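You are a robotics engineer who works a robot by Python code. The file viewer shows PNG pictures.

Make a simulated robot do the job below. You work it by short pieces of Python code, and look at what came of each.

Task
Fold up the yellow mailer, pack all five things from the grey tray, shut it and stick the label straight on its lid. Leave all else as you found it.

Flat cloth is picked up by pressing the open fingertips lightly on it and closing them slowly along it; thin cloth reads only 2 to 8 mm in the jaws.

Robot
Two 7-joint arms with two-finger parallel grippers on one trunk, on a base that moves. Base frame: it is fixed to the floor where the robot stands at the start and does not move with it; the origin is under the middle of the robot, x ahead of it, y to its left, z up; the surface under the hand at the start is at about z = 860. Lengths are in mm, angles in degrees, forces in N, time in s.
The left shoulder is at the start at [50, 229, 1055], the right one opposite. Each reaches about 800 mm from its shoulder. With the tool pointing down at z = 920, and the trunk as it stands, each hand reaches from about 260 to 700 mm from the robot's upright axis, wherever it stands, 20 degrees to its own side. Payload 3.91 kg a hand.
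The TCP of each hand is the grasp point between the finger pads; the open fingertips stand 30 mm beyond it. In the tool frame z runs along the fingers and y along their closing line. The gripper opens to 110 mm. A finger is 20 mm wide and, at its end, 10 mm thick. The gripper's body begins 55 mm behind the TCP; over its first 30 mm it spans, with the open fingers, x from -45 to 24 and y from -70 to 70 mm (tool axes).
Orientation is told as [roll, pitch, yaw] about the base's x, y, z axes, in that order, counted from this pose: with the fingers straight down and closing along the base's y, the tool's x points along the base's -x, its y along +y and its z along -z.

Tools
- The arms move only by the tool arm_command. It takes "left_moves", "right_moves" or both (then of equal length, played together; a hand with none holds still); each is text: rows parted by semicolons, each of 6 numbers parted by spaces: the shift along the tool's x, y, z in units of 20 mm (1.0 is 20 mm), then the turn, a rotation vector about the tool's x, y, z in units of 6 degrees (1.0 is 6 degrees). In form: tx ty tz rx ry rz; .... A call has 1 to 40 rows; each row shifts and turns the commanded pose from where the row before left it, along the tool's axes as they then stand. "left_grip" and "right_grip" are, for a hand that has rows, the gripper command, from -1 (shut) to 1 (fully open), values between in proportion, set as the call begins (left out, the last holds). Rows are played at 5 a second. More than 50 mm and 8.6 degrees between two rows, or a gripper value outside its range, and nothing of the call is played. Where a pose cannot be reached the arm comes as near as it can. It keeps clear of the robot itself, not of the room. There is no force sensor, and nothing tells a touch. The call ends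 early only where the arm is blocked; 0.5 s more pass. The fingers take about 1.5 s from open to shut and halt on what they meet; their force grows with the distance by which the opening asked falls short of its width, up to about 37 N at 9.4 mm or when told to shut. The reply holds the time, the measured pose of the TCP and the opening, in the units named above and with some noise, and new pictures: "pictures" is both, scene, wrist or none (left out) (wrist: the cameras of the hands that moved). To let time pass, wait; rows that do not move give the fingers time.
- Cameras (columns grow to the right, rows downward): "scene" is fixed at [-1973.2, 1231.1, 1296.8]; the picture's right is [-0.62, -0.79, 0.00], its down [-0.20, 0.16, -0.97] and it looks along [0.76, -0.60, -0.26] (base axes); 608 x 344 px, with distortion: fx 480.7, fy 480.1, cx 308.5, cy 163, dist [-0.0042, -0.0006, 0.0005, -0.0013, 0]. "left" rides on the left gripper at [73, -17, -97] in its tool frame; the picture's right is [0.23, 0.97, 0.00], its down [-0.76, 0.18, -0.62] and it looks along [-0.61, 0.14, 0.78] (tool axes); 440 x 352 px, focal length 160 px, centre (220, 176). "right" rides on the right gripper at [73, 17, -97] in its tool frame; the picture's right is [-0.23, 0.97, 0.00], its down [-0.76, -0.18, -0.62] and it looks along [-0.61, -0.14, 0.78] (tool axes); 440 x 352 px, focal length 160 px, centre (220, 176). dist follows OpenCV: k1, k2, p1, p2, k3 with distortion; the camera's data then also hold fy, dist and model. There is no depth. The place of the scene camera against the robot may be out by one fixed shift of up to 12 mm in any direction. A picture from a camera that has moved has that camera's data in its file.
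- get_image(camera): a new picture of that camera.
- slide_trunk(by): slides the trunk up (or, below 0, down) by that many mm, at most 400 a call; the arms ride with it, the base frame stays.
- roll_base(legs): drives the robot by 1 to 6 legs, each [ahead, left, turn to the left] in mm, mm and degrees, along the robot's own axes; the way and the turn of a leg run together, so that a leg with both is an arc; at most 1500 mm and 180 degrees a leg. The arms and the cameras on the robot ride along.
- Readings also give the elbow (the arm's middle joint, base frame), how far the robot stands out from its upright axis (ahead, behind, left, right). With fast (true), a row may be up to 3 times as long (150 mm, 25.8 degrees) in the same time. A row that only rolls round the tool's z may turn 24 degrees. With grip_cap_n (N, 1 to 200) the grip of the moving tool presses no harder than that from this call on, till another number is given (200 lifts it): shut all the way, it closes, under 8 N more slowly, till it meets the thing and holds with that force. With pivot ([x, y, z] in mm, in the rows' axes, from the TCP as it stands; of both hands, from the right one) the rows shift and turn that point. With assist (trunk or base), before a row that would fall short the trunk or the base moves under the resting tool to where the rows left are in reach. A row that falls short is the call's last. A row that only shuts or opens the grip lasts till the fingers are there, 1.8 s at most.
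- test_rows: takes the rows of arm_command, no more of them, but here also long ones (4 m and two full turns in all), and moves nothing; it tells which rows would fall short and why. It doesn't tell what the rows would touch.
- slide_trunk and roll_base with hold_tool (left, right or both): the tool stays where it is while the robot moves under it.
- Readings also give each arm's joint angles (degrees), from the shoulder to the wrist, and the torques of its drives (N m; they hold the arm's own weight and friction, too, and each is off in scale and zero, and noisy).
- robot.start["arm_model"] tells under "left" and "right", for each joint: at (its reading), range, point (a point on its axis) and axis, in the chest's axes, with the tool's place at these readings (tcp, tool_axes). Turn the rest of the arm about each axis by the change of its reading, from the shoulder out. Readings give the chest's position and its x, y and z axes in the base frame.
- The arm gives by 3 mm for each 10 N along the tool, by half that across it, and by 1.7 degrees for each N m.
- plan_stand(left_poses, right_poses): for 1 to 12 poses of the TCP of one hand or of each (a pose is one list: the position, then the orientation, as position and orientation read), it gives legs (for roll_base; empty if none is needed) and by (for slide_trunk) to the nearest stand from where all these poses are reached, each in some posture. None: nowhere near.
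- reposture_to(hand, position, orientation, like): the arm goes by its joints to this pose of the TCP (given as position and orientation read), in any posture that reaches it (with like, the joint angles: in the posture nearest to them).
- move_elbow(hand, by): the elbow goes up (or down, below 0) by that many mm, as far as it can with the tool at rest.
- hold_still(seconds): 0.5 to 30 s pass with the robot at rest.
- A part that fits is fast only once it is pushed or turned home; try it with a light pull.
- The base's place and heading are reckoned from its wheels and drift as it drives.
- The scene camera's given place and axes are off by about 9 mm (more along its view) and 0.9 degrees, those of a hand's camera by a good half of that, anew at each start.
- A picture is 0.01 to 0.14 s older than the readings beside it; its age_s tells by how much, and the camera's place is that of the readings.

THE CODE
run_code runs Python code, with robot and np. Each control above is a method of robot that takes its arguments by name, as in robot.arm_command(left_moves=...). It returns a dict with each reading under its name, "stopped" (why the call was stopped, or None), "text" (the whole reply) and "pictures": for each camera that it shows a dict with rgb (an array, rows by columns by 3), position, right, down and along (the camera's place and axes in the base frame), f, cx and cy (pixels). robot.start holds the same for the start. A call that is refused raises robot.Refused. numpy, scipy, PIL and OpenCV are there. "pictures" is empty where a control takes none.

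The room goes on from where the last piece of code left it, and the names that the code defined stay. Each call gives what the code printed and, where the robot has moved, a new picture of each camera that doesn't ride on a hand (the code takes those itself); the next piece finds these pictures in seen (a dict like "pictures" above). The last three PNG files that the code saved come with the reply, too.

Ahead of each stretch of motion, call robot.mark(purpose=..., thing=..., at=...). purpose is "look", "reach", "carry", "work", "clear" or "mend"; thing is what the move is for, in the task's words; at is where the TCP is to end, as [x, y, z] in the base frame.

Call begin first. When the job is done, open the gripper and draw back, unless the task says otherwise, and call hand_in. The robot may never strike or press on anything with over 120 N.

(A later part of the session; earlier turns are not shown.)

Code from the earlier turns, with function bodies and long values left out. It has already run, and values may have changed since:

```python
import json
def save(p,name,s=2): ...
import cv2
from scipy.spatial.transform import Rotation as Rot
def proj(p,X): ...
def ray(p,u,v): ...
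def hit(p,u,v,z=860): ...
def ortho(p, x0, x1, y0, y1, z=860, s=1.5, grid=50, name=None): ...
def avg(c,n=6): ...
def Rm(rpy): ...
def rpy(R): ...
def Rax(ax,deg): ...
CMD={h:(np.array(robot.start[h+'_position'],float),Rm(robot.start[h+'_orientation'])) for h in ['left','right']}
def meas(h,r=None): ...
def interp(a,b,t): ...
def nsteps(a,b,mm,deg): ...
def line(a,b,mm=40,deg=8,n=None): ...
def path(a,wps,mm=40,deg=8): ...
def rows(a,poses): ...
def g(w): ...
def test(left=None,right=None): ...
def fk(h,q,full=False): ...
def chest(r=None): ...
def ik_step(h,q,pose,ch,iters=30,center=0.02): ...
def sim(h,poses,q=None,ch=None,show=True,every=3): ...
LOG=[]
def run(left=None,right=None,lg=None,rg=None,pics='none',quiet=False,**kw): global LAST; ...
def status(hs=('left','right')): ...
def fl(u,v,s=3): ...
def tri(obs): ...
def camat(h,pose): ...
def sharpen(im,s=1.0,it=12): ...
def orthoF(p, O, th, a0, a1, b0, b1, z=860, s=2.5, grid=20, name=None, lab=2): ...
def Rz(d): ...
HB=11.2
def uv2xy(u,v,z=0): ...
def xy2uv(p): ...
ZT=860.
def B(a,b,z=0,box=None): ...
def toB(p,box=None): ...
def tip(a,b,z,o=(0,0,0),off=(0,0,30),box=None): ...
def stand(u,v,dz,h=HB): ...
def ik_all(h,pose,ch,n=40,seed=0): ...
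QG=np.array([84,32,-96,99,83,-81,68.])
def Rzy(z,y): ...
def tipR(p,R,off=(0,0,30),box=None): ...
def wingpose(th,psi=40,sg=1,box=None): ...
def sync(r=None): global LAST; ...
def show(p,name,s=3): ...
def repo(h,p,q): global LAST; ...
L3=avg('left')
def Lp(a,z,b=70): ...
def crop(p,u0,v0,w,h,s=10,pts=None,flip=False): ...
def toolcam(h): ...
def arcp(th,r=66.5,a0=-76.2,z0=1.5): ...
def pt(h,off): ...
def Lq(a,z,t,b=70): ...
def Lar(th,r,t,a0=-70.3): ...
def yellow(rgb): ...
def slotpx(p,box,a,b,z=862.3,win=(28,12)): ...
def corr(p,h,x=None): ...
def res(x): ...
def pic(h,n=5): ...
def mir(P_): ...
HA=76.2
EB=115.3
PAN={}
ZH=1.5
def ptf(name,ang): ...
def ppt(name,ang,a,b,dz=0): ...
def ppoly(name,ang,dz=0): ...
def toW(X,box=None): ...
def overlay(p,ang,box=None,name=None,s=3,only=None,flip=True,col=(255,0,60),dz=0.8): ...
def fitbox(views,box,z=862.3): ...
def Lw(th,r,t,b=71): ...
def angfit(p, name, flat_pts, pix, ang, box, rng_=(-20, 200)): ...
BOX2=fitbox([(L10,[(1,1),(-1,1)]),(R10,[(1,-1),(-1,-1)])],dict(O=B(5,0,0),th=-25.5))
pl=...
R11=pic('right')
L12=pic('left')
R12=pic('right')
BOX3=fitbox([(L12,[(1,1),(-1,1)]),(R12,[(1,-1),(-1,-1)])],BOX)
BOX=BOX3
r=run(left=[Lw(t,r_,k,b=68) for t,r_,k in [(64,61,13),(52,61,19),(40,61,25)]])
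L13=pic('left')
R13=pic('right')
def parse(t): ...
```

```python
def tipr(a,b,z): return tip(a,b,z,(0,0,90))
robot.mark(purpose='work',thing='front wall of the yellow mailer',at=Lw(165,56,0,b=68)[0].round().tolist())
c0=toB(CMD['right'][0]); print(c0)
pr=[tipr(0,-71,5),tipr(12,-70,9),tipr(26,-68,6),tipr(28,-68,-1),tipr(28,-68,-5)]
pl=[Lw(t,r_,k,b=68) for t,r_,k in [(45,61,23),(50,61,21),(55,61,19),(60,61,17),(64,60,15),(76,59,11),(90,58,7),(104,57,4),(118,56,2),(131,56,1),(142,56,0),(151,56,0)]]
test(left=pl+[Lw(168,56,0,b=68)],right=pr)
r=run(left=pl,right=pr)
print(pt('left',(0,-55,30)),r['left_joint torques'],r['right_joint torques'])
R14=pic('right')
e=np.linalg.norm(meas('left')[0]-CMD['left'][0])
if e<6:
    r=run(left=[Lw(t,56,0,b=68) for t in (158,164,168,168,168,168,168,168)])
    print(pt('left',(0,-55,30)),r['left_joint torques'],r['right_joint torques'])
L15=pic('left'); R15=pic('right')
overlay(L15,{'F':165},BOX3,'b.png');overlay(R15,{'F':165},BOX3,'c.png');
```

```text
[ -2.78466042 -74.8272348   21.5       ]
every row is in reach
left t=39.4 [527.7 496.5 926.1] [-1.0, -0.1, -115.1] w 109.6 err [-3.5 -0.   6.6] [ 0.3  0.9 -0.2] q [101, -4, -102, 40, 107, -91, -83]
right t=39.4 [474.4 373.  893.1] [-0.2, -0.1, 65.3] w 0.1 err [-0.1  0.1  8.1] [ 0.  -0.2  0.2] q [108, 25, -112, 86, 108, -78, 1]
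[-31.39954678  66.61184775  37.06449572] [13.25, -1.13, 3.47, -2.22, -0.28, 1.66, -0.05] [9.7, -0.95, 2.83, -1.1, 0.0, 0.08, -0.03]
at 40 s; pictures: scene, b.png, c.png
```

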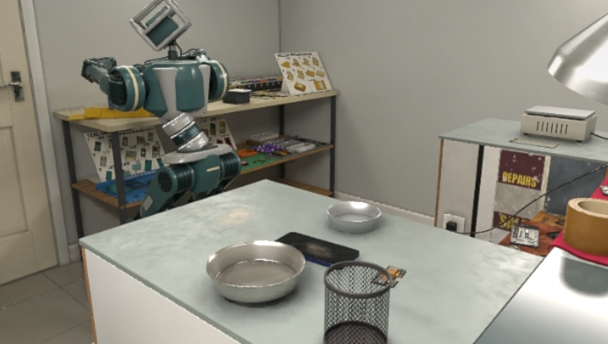

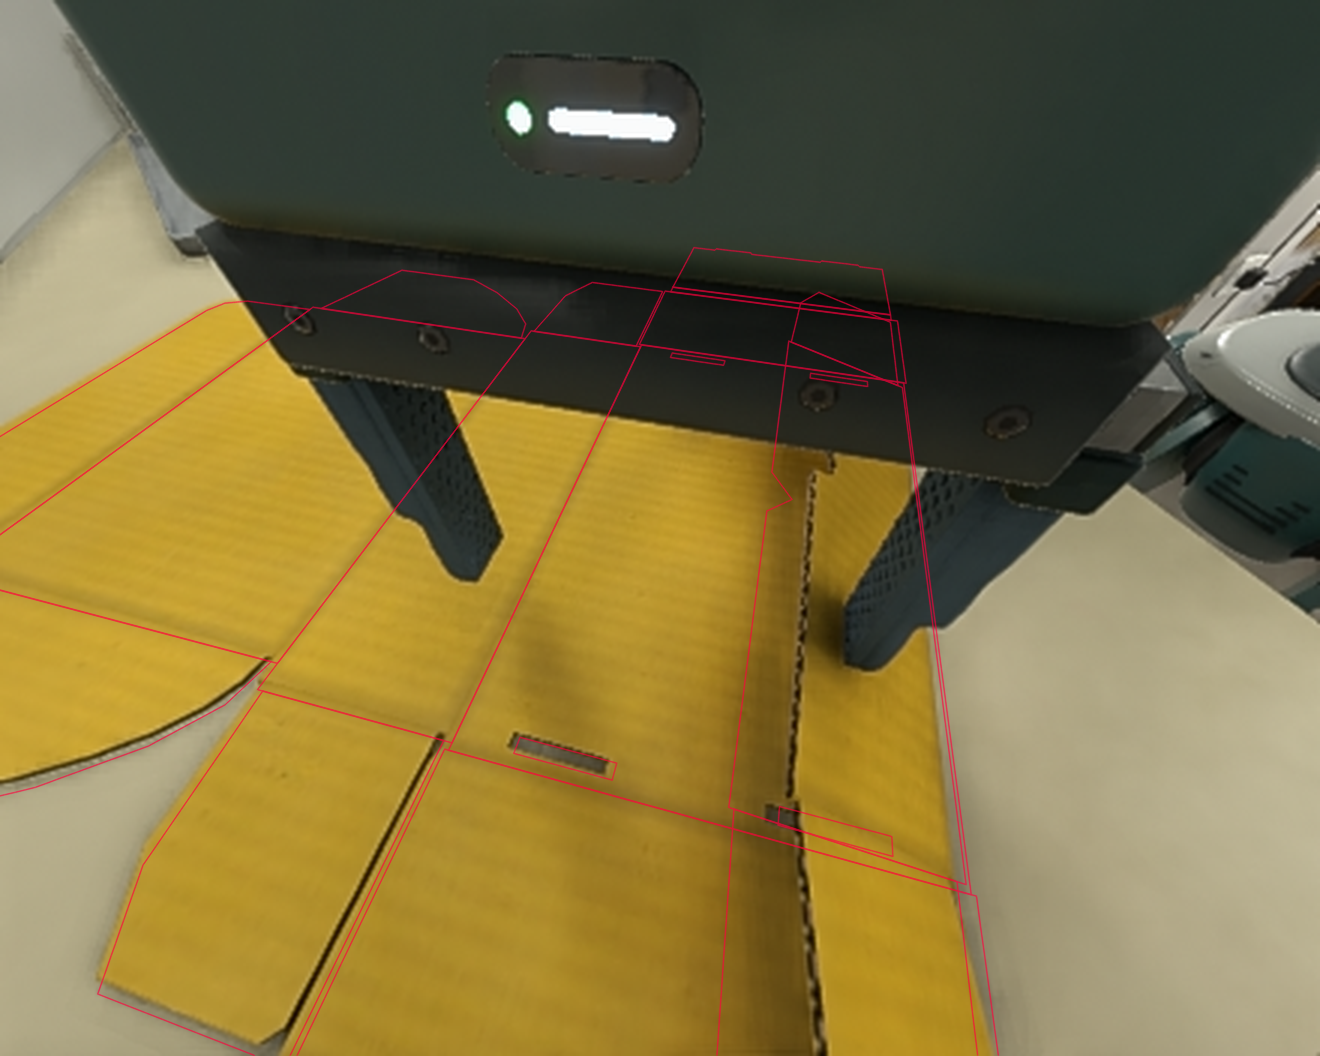

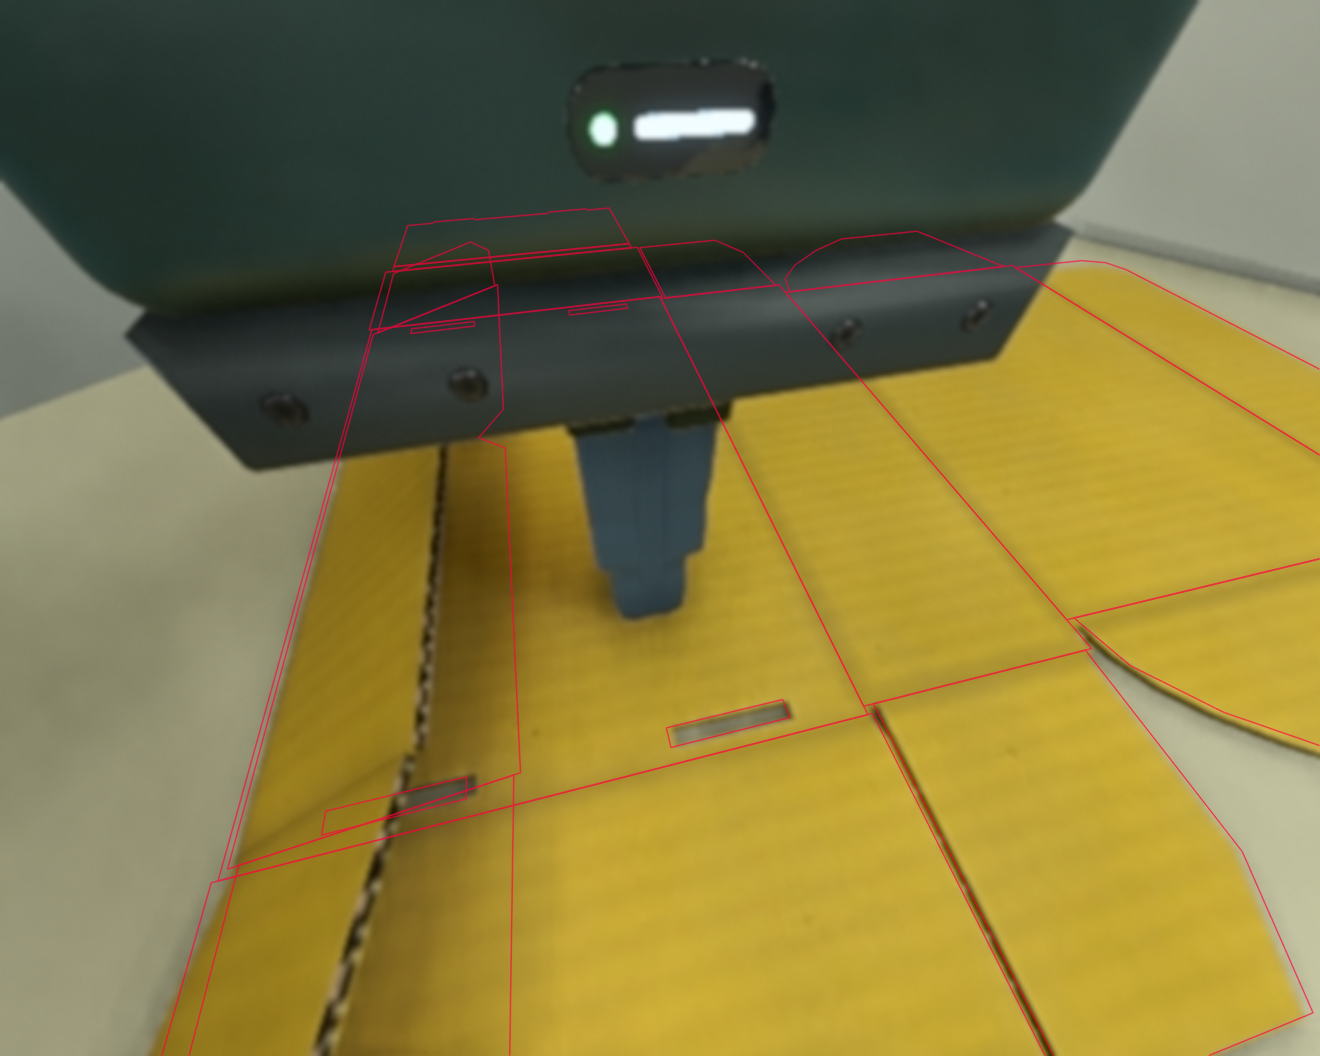

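```python
print('15',angfit(R15,'F',[(-146,-11),(-146,-115)],[fl(441,480),fl(421,740)],{},BOX3,(100,170)))
r=robot.hold_still(seconds=4); LAST=r
print(pt('left',(0,-55,30)),r['left_joint torques'])
robot.mark(purpose='clear',thing='front wall of the yellow mailer',at=Lw(58,62,12,b=68)[0].round().tolist())
r=run(left=[Lw(t,r_,k,b=68) for t,r_,k in [(138,57,0),(120,58,2),(100,59,5),(80,61,8),(66,62,11),(56,62,13)]])
print(pt('left',(0,-55,30)),r['left_joint torques'],r['right_joint torques'])
L16=pic('left'); R16=pic('right')
BOX4=fitbox([(L16,[(1,1),(-1,1)]),(R16,[(1,-1),(-1,-1)])],BOX)
overlay(L16,{'F':70},BOX4,'b.png');overlay(R16,{'F':70},BOX4,'c.png');
```

```text
15 (np.float64(144.0), np.float64(0.6))
[-31.20966419  66.74061281  35.56760348] [13.99, -0.52, 4.04, -1.68, -0.19, 1.13, 0.0]
left t=45.7 [446.9 538.  955. ] [13.3, 0.3, -115.0] w 109.6 err [-0.8  2.6  1.1] [ 0.1 -0.4 -0.1] q [110, 24, -102, 90, 102, -75, -61]
[-113.2726597    70.32384631   53.15247191] [14.79, -1.17, 6.73, -2.65, 0.07, 0.0, -0.02] [9.22, -0.83, 2.75, -1.59, -0.3, 0.3, -0.05]
1 1 [43.5, 109.7, 32.0, 5.75]
-1 1 [-37.3, 110.8, 31.5, 5.25]
1 -1 [41.7, -111.9, 31.0, 4.75]
-1 -1 [-37.9, -111.0, 31.25, 4.75]
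fit [480.  444.9 -25.3] [ 0.6 -0.7  0.2 -0.2 -1.   0.4  0.9 -0.7]
at 46 s; pictures: scene, b.png, c.png
```

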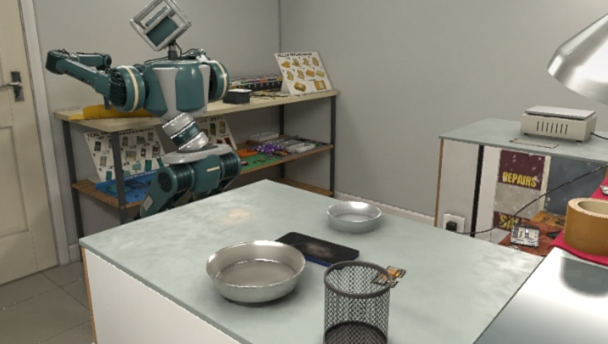

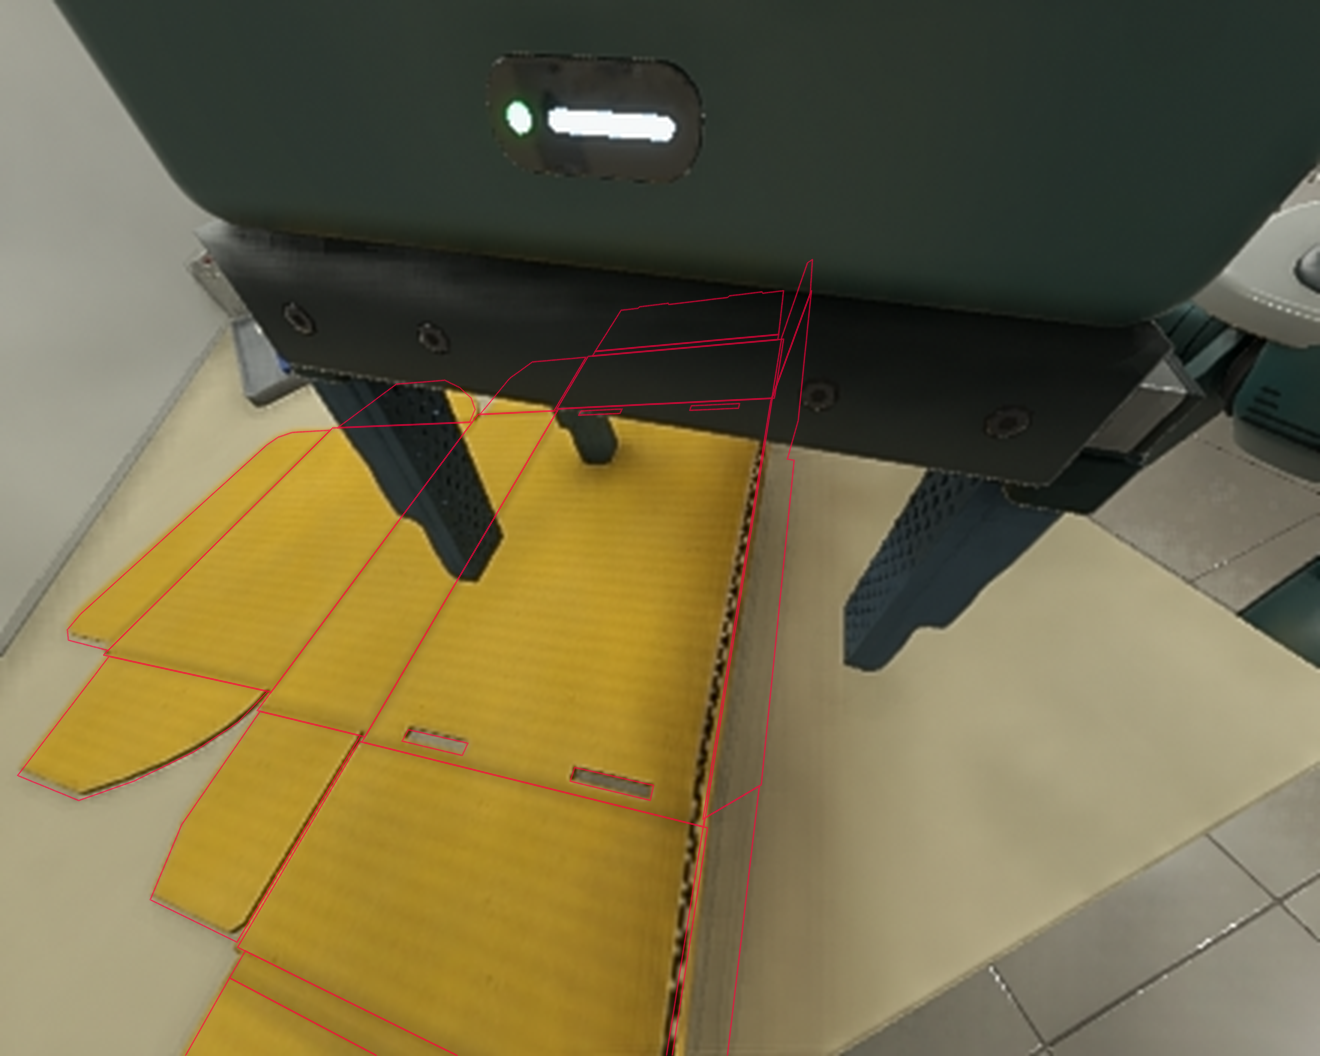

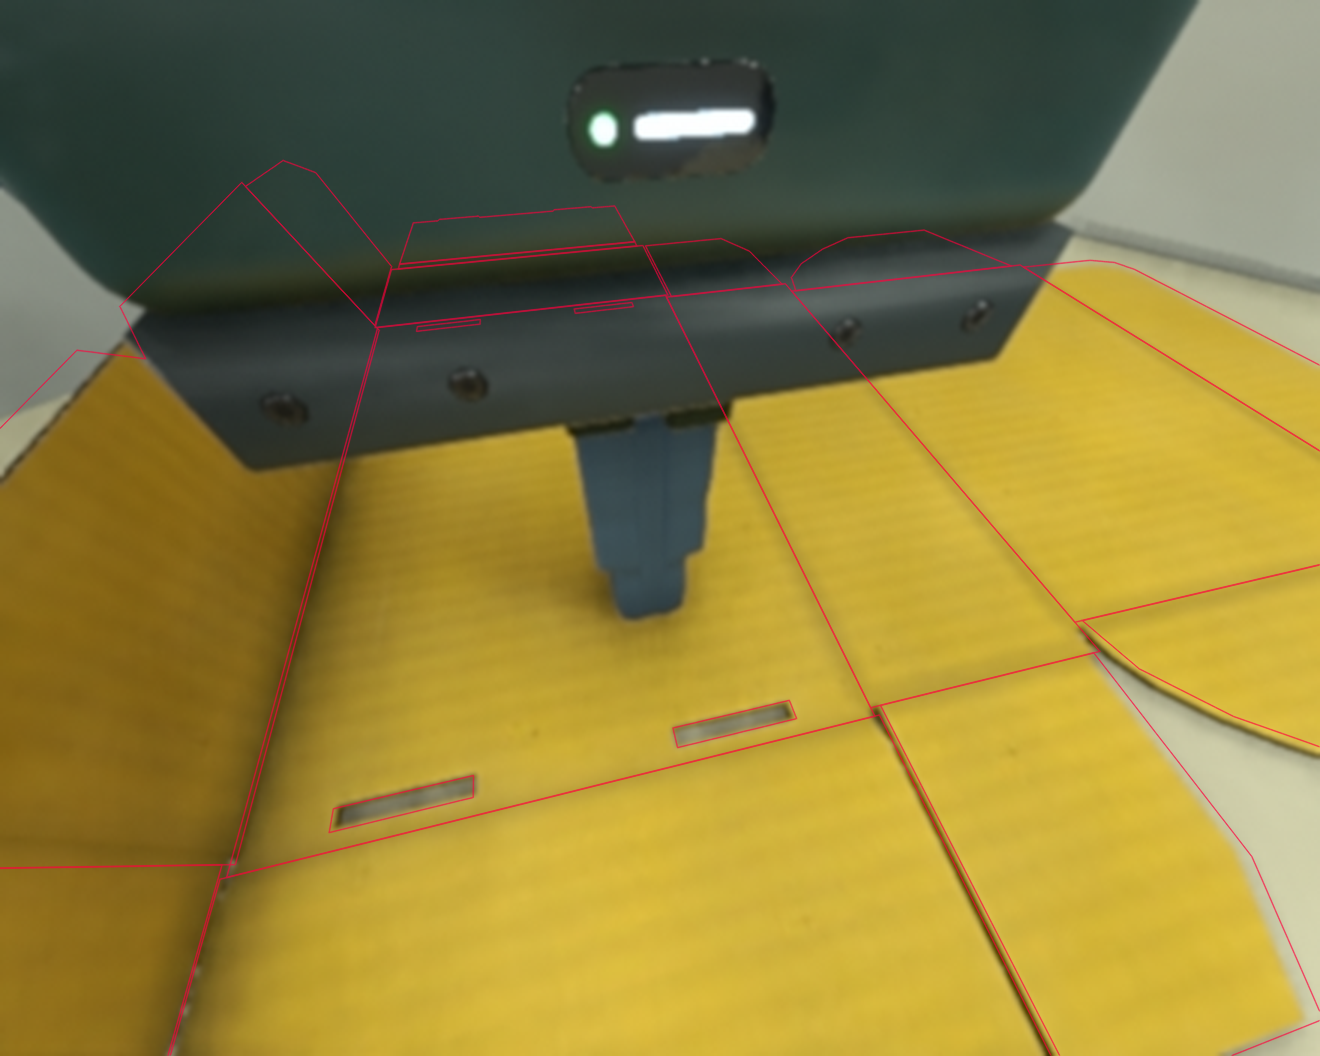

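```python
BOX=BOX4
print(angfit(L16,'F',[(-146,11),(-146,115)],[fl(735,590),fl(702,780)],{},BOX,(70,100)))
print(angfit(R16,'F',[(-146,-11),(-146,-115)],[fl(120,348),fl(10,470)],{},BOX,(70,100)))
print(xy2uv(BOX['O']), xy2uv(chest()[0]))
# bench edges
print([xy2uv(hit(L16,*fl(*q),860.5)).round(1) for q in [(840,1052),(1310,770),(1100,520),(1310,660)]])
print([xy2uv(hit(corr(L3,'left'),*fl(*q),860.5)).round(1) for q in [(962,826),(725,915),(790,520)]])
```

```text
(np.float64(81.0), np.float64(2.2))
(np.float64(83.5), np.float64(0.6))
[557.32508041 343.22043581 860.        ] [  31.99590535  393.78486771 1054.9       ]
[array([555.8, 541.1, 860.5]), array([403.1, 541.7, 860.5]), array([367.7, 453. , 860.5]), array([370.3, 522. , 860.5])]
[array([371.9, 542.9, 860.5]), array([482.3, 542.2, 860.5]), array([367.6, 364.4, 860.5])]
at 46 s; pictures: none, as the robot has not moved
```

```python
NB=dict(O=uv2xy(458,328,ZT),th=HB)
def Rside(s,t,p=0):  # closing along b, hand leaning outward (side s) by t and towards the robot by p
    return Rax([0,1,0],-p)@Rax([1,0,0],-s*t)@Rm([0,0,0])
def earpin(s,th,rel,r,d,box):
    # tips at r along the back wall and d out from it; tool axis at rel degrees from the wall
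    p=ppt('K',{'K':th},HA+r,s*EB,d); return tipR(p,Rside(s,0,th+rel-90),box=box)
tests={'left':[('ear0',tip(-98,172,30,(0,0,-90),box=NB)),('ear150',tip(-36,75,30,(0,0,-90),box=NB)),('bk0',tipR((105,186,0),Rside(1,3),(0,10,30),NB)),('bk1',tipR((105,65,31),Rside(1,25),(0,10,30),NB)),
  ('pin0',earpin(1,0,75,30,35,NB)),('pin50',earpin(1,50,75,30,35,NB)),('roll0',tipR((10,250,-12),Rside(1,45),box=NB)),('roll1',tipR((10,120,125),Rside(1,30),box=NB)),('roll2',tipR((10,114,22),Rside(1,0),box=NB))],
 'right':[('pinch',tip(-78,-60,25,(0,0,90))),('pinch2',tip(-78,-60,25,(0,0,90),box=NB)),('bk0',tipR((105,-186,0),Rside(-1,3),(0,-10,30),NB)),('bk1',tipR((105,-65,31),Rside(-1,25),(0,-10,30),NB)),('pin50',earpin(-1,50,25,3,35,NB)),('pin90',earpin(-1,88,25,3,35,NB)),('roll0',tipR((10,-250,12),Rside(-1,45),box=NB))]}
ch=chest()
for h in tests:
    for n,p in tests[h]:
        q,ep,er=ik_step(h,QG,p,ch,iters=50); print('  ',h,n,q.round(),round(ep,1),round(er,1),'z',(Rz(-HB)@p[1][:,2]).round(2))
```

```text
left ear0 [109.  39. -98. 127. 104. -85.  -2.] 0.0 0.0 z [ 0.  0. -1.]
   left ear150 [106.  19. -97. 104. 104. -84.  -5.] 0.0 0.0 z [ 0.  0. -1.]
   left bk0 [ 97.  28. -96.  81.  99. -86.  53.] 0.0 0.0 z [ 0.   -0.05 -1.  ]
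   left bk1 [ 88.  21. -80.  77. 100. -78.  56.] 0.0 0.0 z [-0.   -0.42 -0.91]
   left pin0 [ 103.    6. -108.   51.  121.  -97.   43.] 0.0 0.0 z [-0.26  0.   -0.97]
   left pin50 [104.  27. -98. 114.  65. -83.  91.] 0.0 0.0 z [ 0.57 -0.   -0.82]
   left roll0 [ 62.  67. -65. 105. 118. -66.  29.] 0.0 0.0 z [ 0.   -0.71 -0.71]
   left roll1 [ 95.  41. -74. 104. 111. -80.  66.] 0.0 0.0 z [-0.   -0.5  -0.87]
   left roll2 [104.  24. -99.  99. 102. -85.  75.] 0.0 0.0 z [ 0.  0. -1.]
   right pinch [105.  23. -99. 100. 103. -85.  21.] 0.0 0.0 z [ 0.  0. -1.]
   right pinch2 [107.  40. -99. 124. 103. -85.  -9.] 0.0 0.0 z [ 0.  0. -1.]
   right bk0 [ 97.  42. -97.  82.  98. -87.  39.] 0.0 0.0 z [-0.    0.05 -1.  ]
   right bk1 [ 88.  37. -80.  82. 105. -81.  44.] 0.0 0.0 z [ 0.    0.42 -0.91]
   right pin50 [ 107.   31. -109.   80.  117.  -94.   45.] 0.0 0.0 z [-0.26  0.   -0.97]
   right pin90 [ 95.  50. -93. 120.  71. -81.  72.] 0.0 0.0 z [ 0.39  0.   -0.92]
   right roll0 [ 63.  74. -62.  90. 127. -82.  12.] 0.0 0.0 z [-0.    0.71 -0.71]
at 46 s; pictures: none, as the robot has not moved
```

```python
from matplotlib.path import Path as MPath
def panel_samples(n,step=4):
    P_=np.array(PAN[n][2],float); lo=P_.min(0);hi=P_.max(0)
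    gx,gy=np.meshgrid(np.arange(lo[0],hi[0],step),np.arange(lo[1],hi[1],step)); G=np.c_[gx.ravel(),gy.ravel()]
    G=G[MPath(P_).contains_points(G)]
    E=np.concatenate([np.linspace(P_[i],P_[(i+1)%len(P_)],max(2,int(np.linalg.norm(P_[i]-P_[(i+1)%len(P_)])/2))) for i in range(len(P_))])
    A=np.vstack([G,E]); return np.c_[A,np.full(len(A),ZH)]
SAMP={n:panel_samples(n) for n in PAN if not n.startswith('slot')}
def gboxes(h,w):
    cy=-17 if h=='left' else 17
    bx={'body':((-45,-70,-85),(24,70,-55)),'body2':((-50,-68,-135),(40,68,-85)),'cam':((45,cy-25,-125),(95,cy+25,-85)),'wrist':((-45,-45,-230),(45,45,-135))}
    for s,nm in ((1,'f+'),(-1,'f-')):
        for k,(t,z0,z1) in enumerate(((10,10,30),(15,-55,10))):
            ys=sorted([s*w/2,s*(w/2+t)]); bx[nm+str(k)]=((-10,ys[0],z0),(10,ys[1],z1))
    return bx
def sdbox(X,lo,hi):
    c=(np.array(lo)+hi)/2; d=np.abs(X-c)-(np.array(hi)-lo)/2
    return np.linalg.norm(np.maximum(d,0),axis=1)+np.minimum(d.max(1),0)
def clear(h,pose,w,ang,box=None,thr=8,skip=()):
    out=[]
    for n in SAMP:
        if n in skip: continue
        R,t=ptf(n,ang); X=(toW(SAMP[n]@R.T+t,box)-pose[0])@pose[1]
        for k,(lo,hi) in gboxes(h,w).items():
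            d=sdbox(X,lo,hi).min()
            if d<thr: out.append((n,k,round(float(d),1)))
    lowz=min(min((pose[0]+pose[1]@np.array([x,y,z]))[2] for x in (lo[0],hi[0]) for y in (lo[1],hi[1]) for z in (lo[2],hi[2])) for k,(lo,hi) in gboxes(h,w).items() if k[0]!='f')
    if lowz<ZT+thr: out.append(('bench','body',round(lowz-ZT,1)))
    return out
def handdist(pl,wl,pr,wr):
    best=1e9
    for k,(lo,hi) in gboxes('left',wl).items():
        G=np.stack(np.meshgrid(*[np.linspace(lo[i],hi[i],6) for i in range(3)]),-1).reshape(-1,3)
        X=((G@pl[1].T+pl[0])-pr[0])@pr[1]
        for k2,(l2,h2) in gboxes('right',wr).items(): best=min(best,sdbox(X,l2,h2).min())
    return round(best,1)
def spline(start,wps,n):
    # smooth path through the waypoints, n rows, even in arc length with easing at both ends
    from scipy.interpolate import PchipInterpolator
    from scipy.spatial.transform import Slerp
    ps=[start]+list(wps); X=np.array([p[0] for p in ps]); Rs=Rot.from_matrix([p[1] for p in ps])
    d=np.maximum(np.linalg.norm(np.diff(X,axis=0),axis=1),5*np.degrees((Rs[:-1].inv()*Rs[1:]).magnitude()))+1e-6
    s=np.r_[0,np.cumsum(d)]; w=np.ones(n); 
    if n>3: w[0]=0.7; w[-1]=0.5
    t=np.minimum(np.cumsum(w)/w.sum()*s[-1],s[-1])
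    return list(zip(PchipInterpolator(s,X)(t),Slerp(s,Rs)(t).as_matrix()))
def auto(start,wps,mm=42,deg=8):
    for n in range(1,200):
        ps=spline(start,wps,n); a=[start]+ps
        if all(nsteps(a[i],a[i+1],mm,deg)==1 for i in range(n)): return ps
def both(wl,wr,mm=42,deg=8):
    n=max(len(auto(CMD['left'],wl,mm,deg)),len(auto(CMD['right'],wr,mm,deg)))
    return spline(CMD['left'],wl,n),spline(CMD['right'],wr,n)
wl=[Lq(-116,90,8,75), tip(-100,172,100,(0,0,-90),box=NB)]
wr=[tipr(24,-68,50),tipr(0,-66,88),tipr(-60,-62,90),tipr(-82,-60,78)]
pl,pr=both(wl,wr,mm=34)
print(len(pl)); test(pl,pr)
for a,b in zip(pl,pr): print(clear('left',a,110,{'F':83}),clear('right',b,34,{'F':83}),handdist(a,110,b,34))
```

```text
Traceback (most recent call last):
  File "code39", line 1, in <module>
    from matplotlib.path import Path as MPath
ModuleNotFoundError: No module named 'matplotlib'
at 46 s; pictures: none, as the robot has not moved
```

```python
def panel_samples(n,step=4):
    P_=np.array(PAN[n][2],float); lo=P_.min(0);hi=P_.max(0)
    gx,gy=np.meshgrid(np.arange(lo[0],hi[0],step),np.arange(lo[1],hi[1],step)); G=np.c_[gx.ravel(),gy.ravel()]
    G=G[[cv2.pointPolygonTest(P_.astype(np.float32),(float(a),float(b)),False)>=0 for a,b in G]]
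    E=np.concatenate([np.linspace(P_[i],P_[(i+1)%len(P_)],max(2,int(np.linalg.norm(P_[i]-P_[(i+1)%len(P_)])/2))) for i in range(len(P_))])
    A=np.vstack([G,E]); return np.c_[A,np.full(len(A),ZH)]
SAMP={n:panel_samples(n) for n in PAN if not n.startswith('slot')}
def gboxes(h,w):
    cy=-17 if h=='left' else 17
    bx={'body':((-45,-70,-85),(24,70,-55)),'body2':((-50,-68,-135),(40,68,-85)),'cam':((45,cy-25,-125),(95,cy+25,-85)),'wrist':((-45,-45,-230),(45,45,-135))}
    for s,nm in ((1,'f+'),(-1,'f-')):
        for k,(t,z0,z1) in enumerate(((10,10,30),(15,-55,10))):
            ys=sorted([s*w/2,s*(w/2+t)]); bx[nm+str(k)]=((-10,ys[0],z0),(10,ys[1],z1))
    return bx
def sdbox(X,lo,hi):
    c=(np.array(lo)+hi)/2; d=np.abs(X-c)-(np.array(hi)-lo)/2
    return np.linalg.norm(np.maximum(d,0),axis=1)+np.minimum(d.max(1),0)
def clear(h,pose,w,ang,box=None,thr=8,skip=()):
    out=[]
    for n in SAMP:
        if n in skip: continue
        R,t=ptf(n,ang); X=(toW(SAMP[n]@R.T+t,box)-pose[0])@pose[1]
        for k,(lo,hi) in gboxes(h,w).items():
            d=sdbox(X,lo,hi).min()
            if d<thr: out.append((n,k,round(float(d),1)))
    lowz=min(min((pose[0]+pose[1]@np.array([x,y,z]))[2] for x in (lo[0],hi[0]) for y in (lo[1],hi[1]) for z in (lo[2],hi[2])) for k,(lo,hi) in gboxes(h,w).items() if k[0]!='f')
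    if lowz<ZT+thr: out.append(('bench','body',round(lowz-ZT,1)))
    return out
def handdist(pl,wl,pr,wr):
    best=1e9
    for k,(lo,hi) in gboxes('left',wl).items():
        G=np.stack(np.meshgrid(*[np.linspace(lo[i],hi[i],6) for i in range(3)]),-1).reshape(-1,3)
        X=((G@pl[1].T+pl[0])-pr[0])@pr[1]
        for k2,(l2,h2) in gboxes('right',wr).items(): best=min(best,sdbox(X,l2,h2).min())
    return round(float(best),1)
from scipy.interpolate import PchipInterpolator
from scipy.spatial.transform import Slerp
def spline(start,wps,n):
    ps=[start]+list(wps); X=np.array([p[0] for p in ps]); Rs=Rot.from_matrix([p[1] for p in ps])
    d=np.maximum(np.linalg.norm(np.diff(X,axis=0),axis=1),5*np.degrees((Rs[:-1].inv()*Rs[1:]).magnitude()))+1e-6
    s=np.r_[0,np.cumsum(d)]; w=np.ones(n)
    if n>3: w[0]=0.7; w[-1]=0.5
    t=np.minimum(np.cumsum(w)/w.sum()*s[-1],s[-1])
    return list(zip(PchipInterpolator(s,X)(t),Slerp(s,Rs)(t).as_matrix()))
def auto(start,wps,mm=42,deg=8):
    for n in range(1,200):
        ps=spline(start,wps,n); a=[start]+ps
        if all(nsteps(a[i],a[i+1],mm,deg)==1 for i in range(n)): return ps
def both(wl,wr,mm=42,deg=8):
    n=max(len(auto(CMD['left'],wl,mm,deg)),len(auto(CMD['right'],wr,mm,deg)))
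    return spline(CMD['left'],wl,n),spline(CMD['right'],wr,n)
wl=[Lq(-116,90,8,75), tip(-100,172,100,(0,0,-90),box=NB)]
wr=[tipr(24,-68,50),tipr(0,-66,88),tipr(-60,-62,92),tipr(-82,-60,78),tipr(-80,-60,25)]
pl,pr=both(wl,wr,mm=34)
print(len(pl)); test(pl,pr)
for a,b in zip(pl,pr): print(clear('left',a,110,{'F':83}),clear('right',b,34,{'F':83}),handdist(a,110,b,34))
```

```text
14
every row is in reach
[] [('base', 'f+0', 7.0), ('base', 'f-0', 7.0)] 44.1
[] [] 47.3
[] [] 46.4
[] [] 48.1
[] [] 45.2
[] [] 41.8
[] [] 37.5
[] [] 28.0
[] [] 19.0
[] [] 10.7
[] [] 10.1
[] [] 15.6
[] [] 26.7
[] [] 32.1
at 46 s; pictures: scene
```

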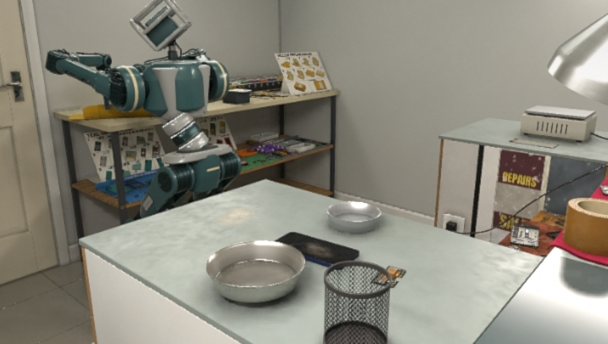

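```python
wl=[Lq(-126,92,8,80), tip(-100,205,100,(0,0,-90),box=NB)]
pl,pr=both(wl,wr,mm=34)
print(min(handdist(a,110,b,34) for a,b in zip(pl,pr)))
robot.mark(purpose='reach',thing='front wall of the yellow mailer',at=pr[-1][0].round().tolist())
r=run(left=pl,right=pr,lg=0,rg=34)
R17=pic('right'); L17=pic('left')
overlay(R17,{'F':83},BOX,'a.png'); overlay(L17,{'F':83},BOX,'b.png');
```

```text
37.7
left t=49.4 [248.1 592.1 991.2] [0.3, 0.1, -78.7] w 0.0 err [ 0.4 -0.3  1.2] [ 0.2 -0.3  0.1] q [128, 45, -104, 126, 119, -86, -12]
right t=49.4 [381.9 426.8 916. ] [0.0, 0.0, 64.8] w 34.0 err [-0.2  1.9  1. ] [0.  0.  0.1] q [114, 20, -110, 100, 111, -76, 19]
at 49 s; pictures: scene, a.png, b.png
```

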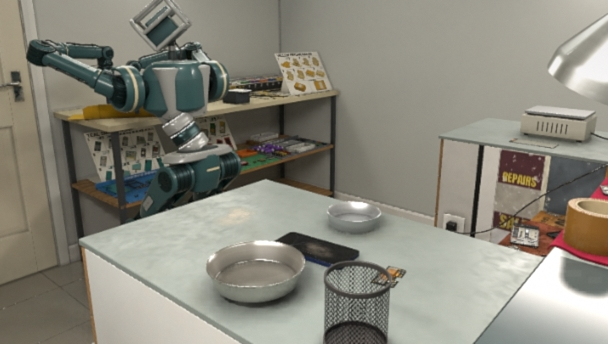

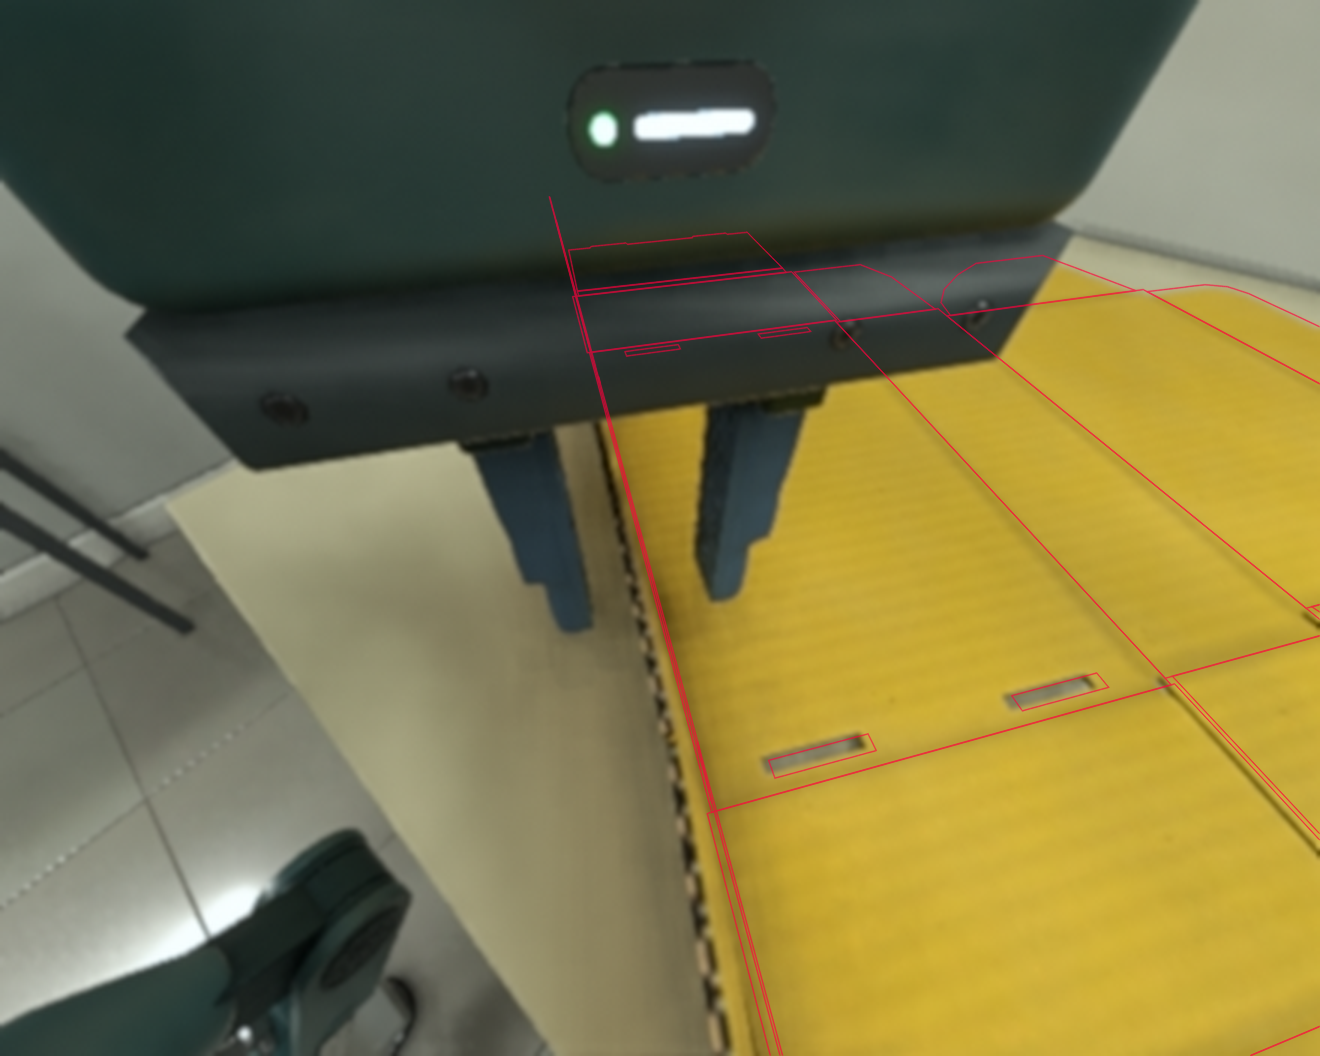

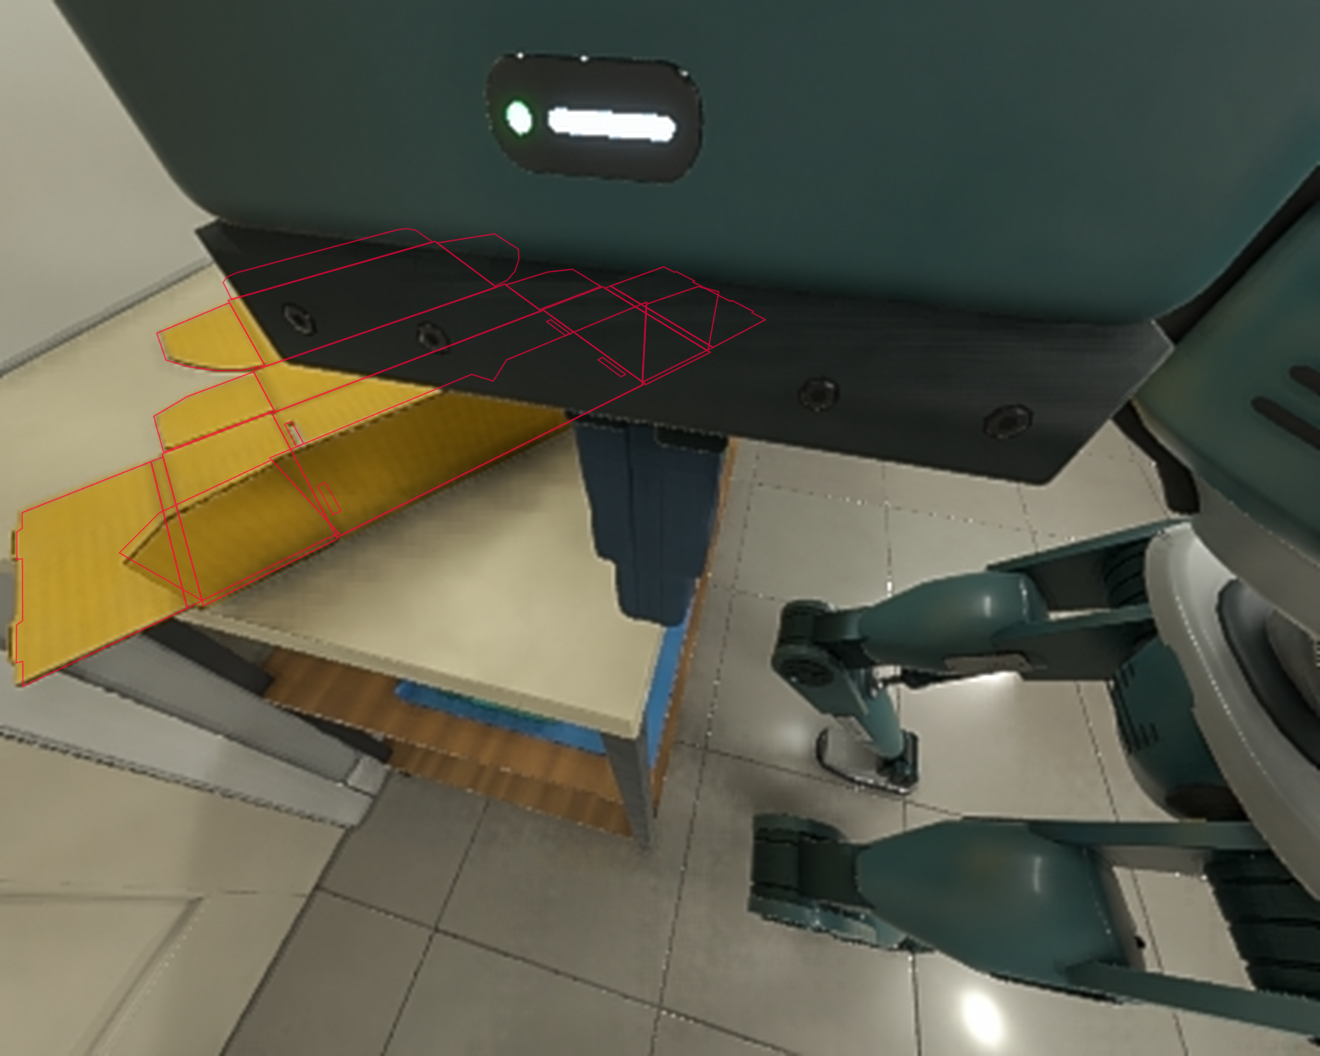

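```python
bx=fitbox([(R17,[(1,-1),(-1,-1)])],BOX)
print(angfit(R17,'F',[(-146,-11),(-146,-115)],[fl(612,490),fl(650,650)],{},bx,(60,100)))
robot.mark(purpose='carry',thing='yellow mailer',at=tip(-77,-60,25,(0,0,90),box=NB)[0].round().tolist())
r=run(right=[tipr(-78,-60,25)]*3,rg=0)
def bxi(t): return dict(O=BOX['O']+(NB['O']-BOX['O'])*t,th=BOX['th']+(NB['th']-BOX['th'])*t)
ts=np.linspace(0,1,10)[1:]; ts=ts*ts*(3-2*ts)*0.6+ts*0.4
pr=[tip(-77.5,-60,25+2.5*min(1,4*t*(1-t)*2),(0,0,90),box=bxi(t)) for t in ts]
test(right=pr)
r=run(right=pr)
BOX=NB
R18=pic('right'); L18=pic('left')
overlay(R18,{'F':90},BOX,'a.png'); overlay(L18,{'F':90},BOX,'b.png');
```

```text
1 -1 [37.0, -110.6, 31.0, 4.75]
-1 -1 [-43.2, -110.1, 31.25, 5.0]
fit [478.1 446.8 -25.5] [-0.3  0.2  0.3 -0.1]
(np.float64(82.5), np.float64(0.7))
right t=50.1 [385.1 424.2 916. ] [0.0, 0.0, 64.7] w 2.7 err [1.2 0.2 1. ] [ 0.  0. -0.] q [114, 20, -110, 100, 111, -76, 19]
every row is in reach
right t=52.3 [318.3 336.6 915.7] [-0.1, 0.1, 101.0] w 2.6 err [-2.9 -0.2  0.7] [-0.1 -0.1 -0.2] q [117, 38, -108, 124, 107, -78, -10]
at 52 s; pictures: scene, a.png, b.png
```

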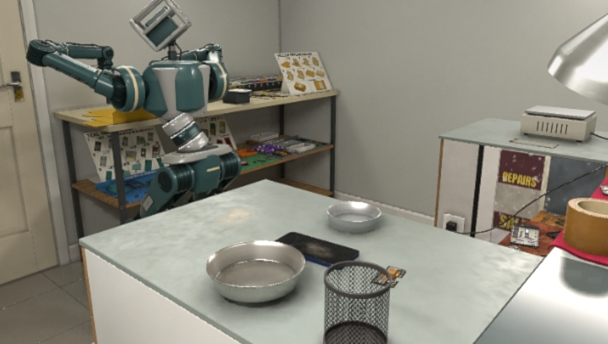

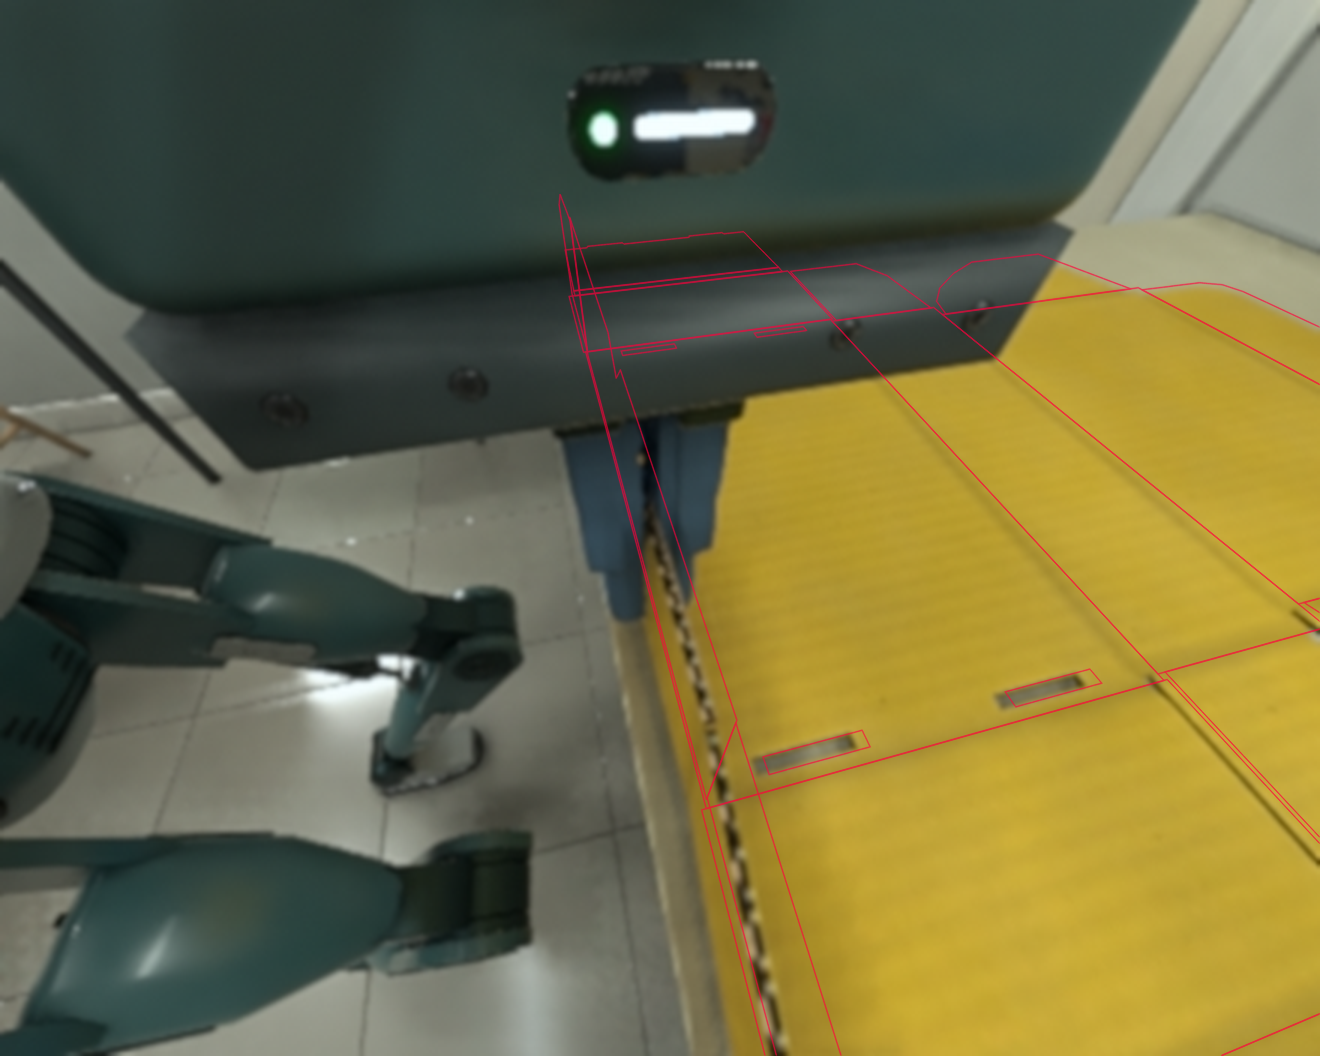

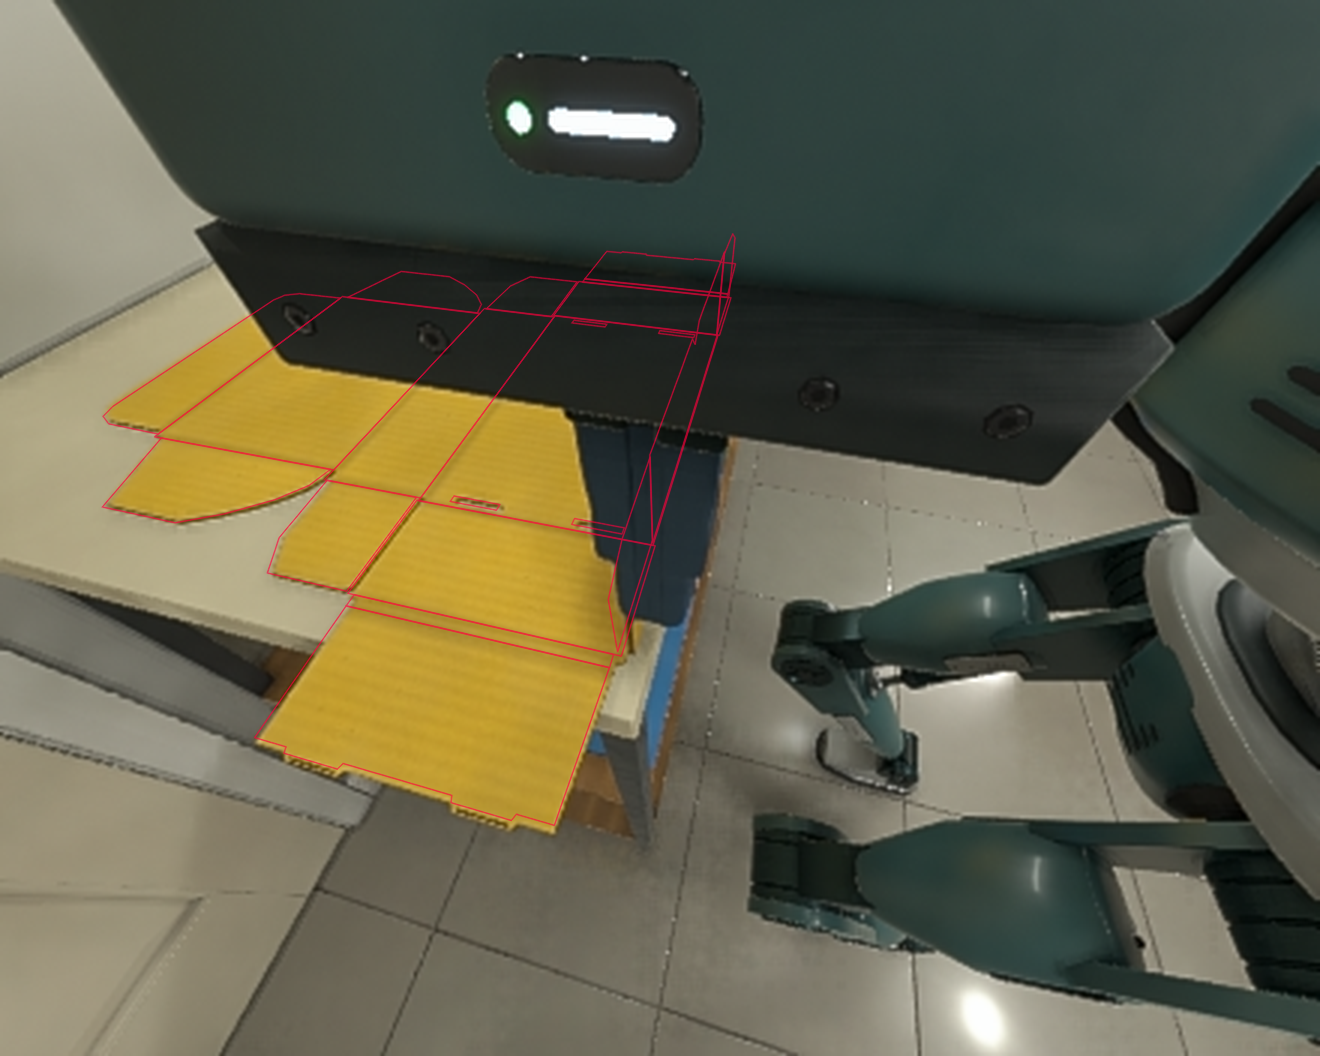

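```python
BOX=fitbox([(R18,[(1,-1),(-1,-1)]),(L18,[(1,1)])],dict(O=B(-3,0,0),th=HB))
print(pt('right',(0,0,30)),xy2uv(BOX['O']))
def earpush(s,phi,r=52,z=42,F=90):
    e=np.array([np.sin(np.radians(phi)),s*np.cos(np.radians(phi))]); n=np.array([-np.cos(np.radians(phi)),s*np.sin(np.radians(phi))])
    sup=max(10*abs(n[0])+10*abs(n[1])-1.5*min(abs(n[0]),abs(n[1]))*1.4,10)
    c=np.array([-HA,s*114.8])+r*e+(1.4+sup)*n
    return tip(c[0],c[1],z,(0,0,-90*s))
pl=auto(CMD['left'],[tip(-104,180,75,(0,0,-90)),tip(-102,168,42,(0,0,-90))],mm=30)+[earpush(1,p) for p in (0,15,32,50,68,86,104,120,134,145,152)]
test(left=pl)
for a in pl: print(toB(a[0]).round(),clear('left',a,0,{'F':90},skip=('eFL',)),handdist(a,0,CMD['right'],3))
```

```text
1 -1 [38.1, -111.3, 30.75, 4.5]
-1 -1 [-42.1, -111.1, 31.5, 5.0]
1 1 [39.1, 112.5, 31.5, 8.25]
fit [381.1 410.   11.1] [-0.4  0.3  0.3  0.1 -0.3  0.5]
[-75.61788686 -60.01991436  25.70009139] [453.42786056 328.15465829 860.        ]
every row is in reach
[-102.  187.  114.] [] 147.2
[-104.  175.   95.] [] 135.4
[-102.  168.   72.] [] 128.2
[-88. 167.  72.] [] 127.0
[-75. 168.  72.] [] 128.6
[-61. 166.  72.] [] 126.6
[-45. 159.  72.] [] 119.2
[-33. 147.  72.] [] 107.1
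[-25. 130.  72.] [] 90.5
[-23. 115.  72.] [] 75.0
[-24. 101.  72.] [] 61.1
[-29.  89.  72.] [] 49.0
[-35.  80.  72.] [] 40.5
[-39.  75.  72.] [] 35.6
at 52 s; pictures: scene
```

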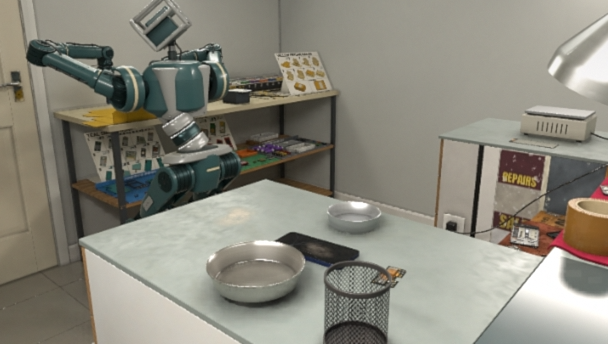

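```python
robot.mark(purpose='work',thing='left front ear of the yellow mailer',at=pl[-1][0].round().tolist())
r=run(left=pl)
print(pt('left',(0,0,30)),r['left_joint torques'])
L19=pic('left')
LAST=robot.hold_still(seconds=3.5)
robot.mark(purpose='clear',thing='left front ear of the yellow mailer',at=tip(-25,150,60,(0,0,-90))[0].round().tolist())
r=run(left=[earpush(1,p) for p in (135,112,90)]+[tip(-24,135,48,(0,0,-90)),tip(-22,152,62,(0,0,-90))])
L20=pic('left')
overlay(L19,{'F':90,'eFL':150},BOX,'a.png'); overlay(L20,{'F':90,'eFL':86},BOX,'b.png');
```

```text
left t=55.6 [328.1 476.8 931.4] [0.2, 0.1, -79.0] w 0.0 err [ 0.3  0.4 -0.6] [ 0.1 -0.2 -0.1] q [117, 18, -106, 106, 113, -76, -7]
[-39.03842149  75.79715886  41.40022846] [12.86, 0.33, 6.67, -2.34, 0.28, -0.04, -0.02]
left t=60.4 [329.2 554.2 955.2] [0.2, 0.0, -79.0] w 0.0 err [-1.1 -0.7  3.2] [ 0.  -0.2 -0.1] q [119, 31, -107, 110, 113, -81, -16]
at 60 s; pictures: scene, a.png, b.png
```

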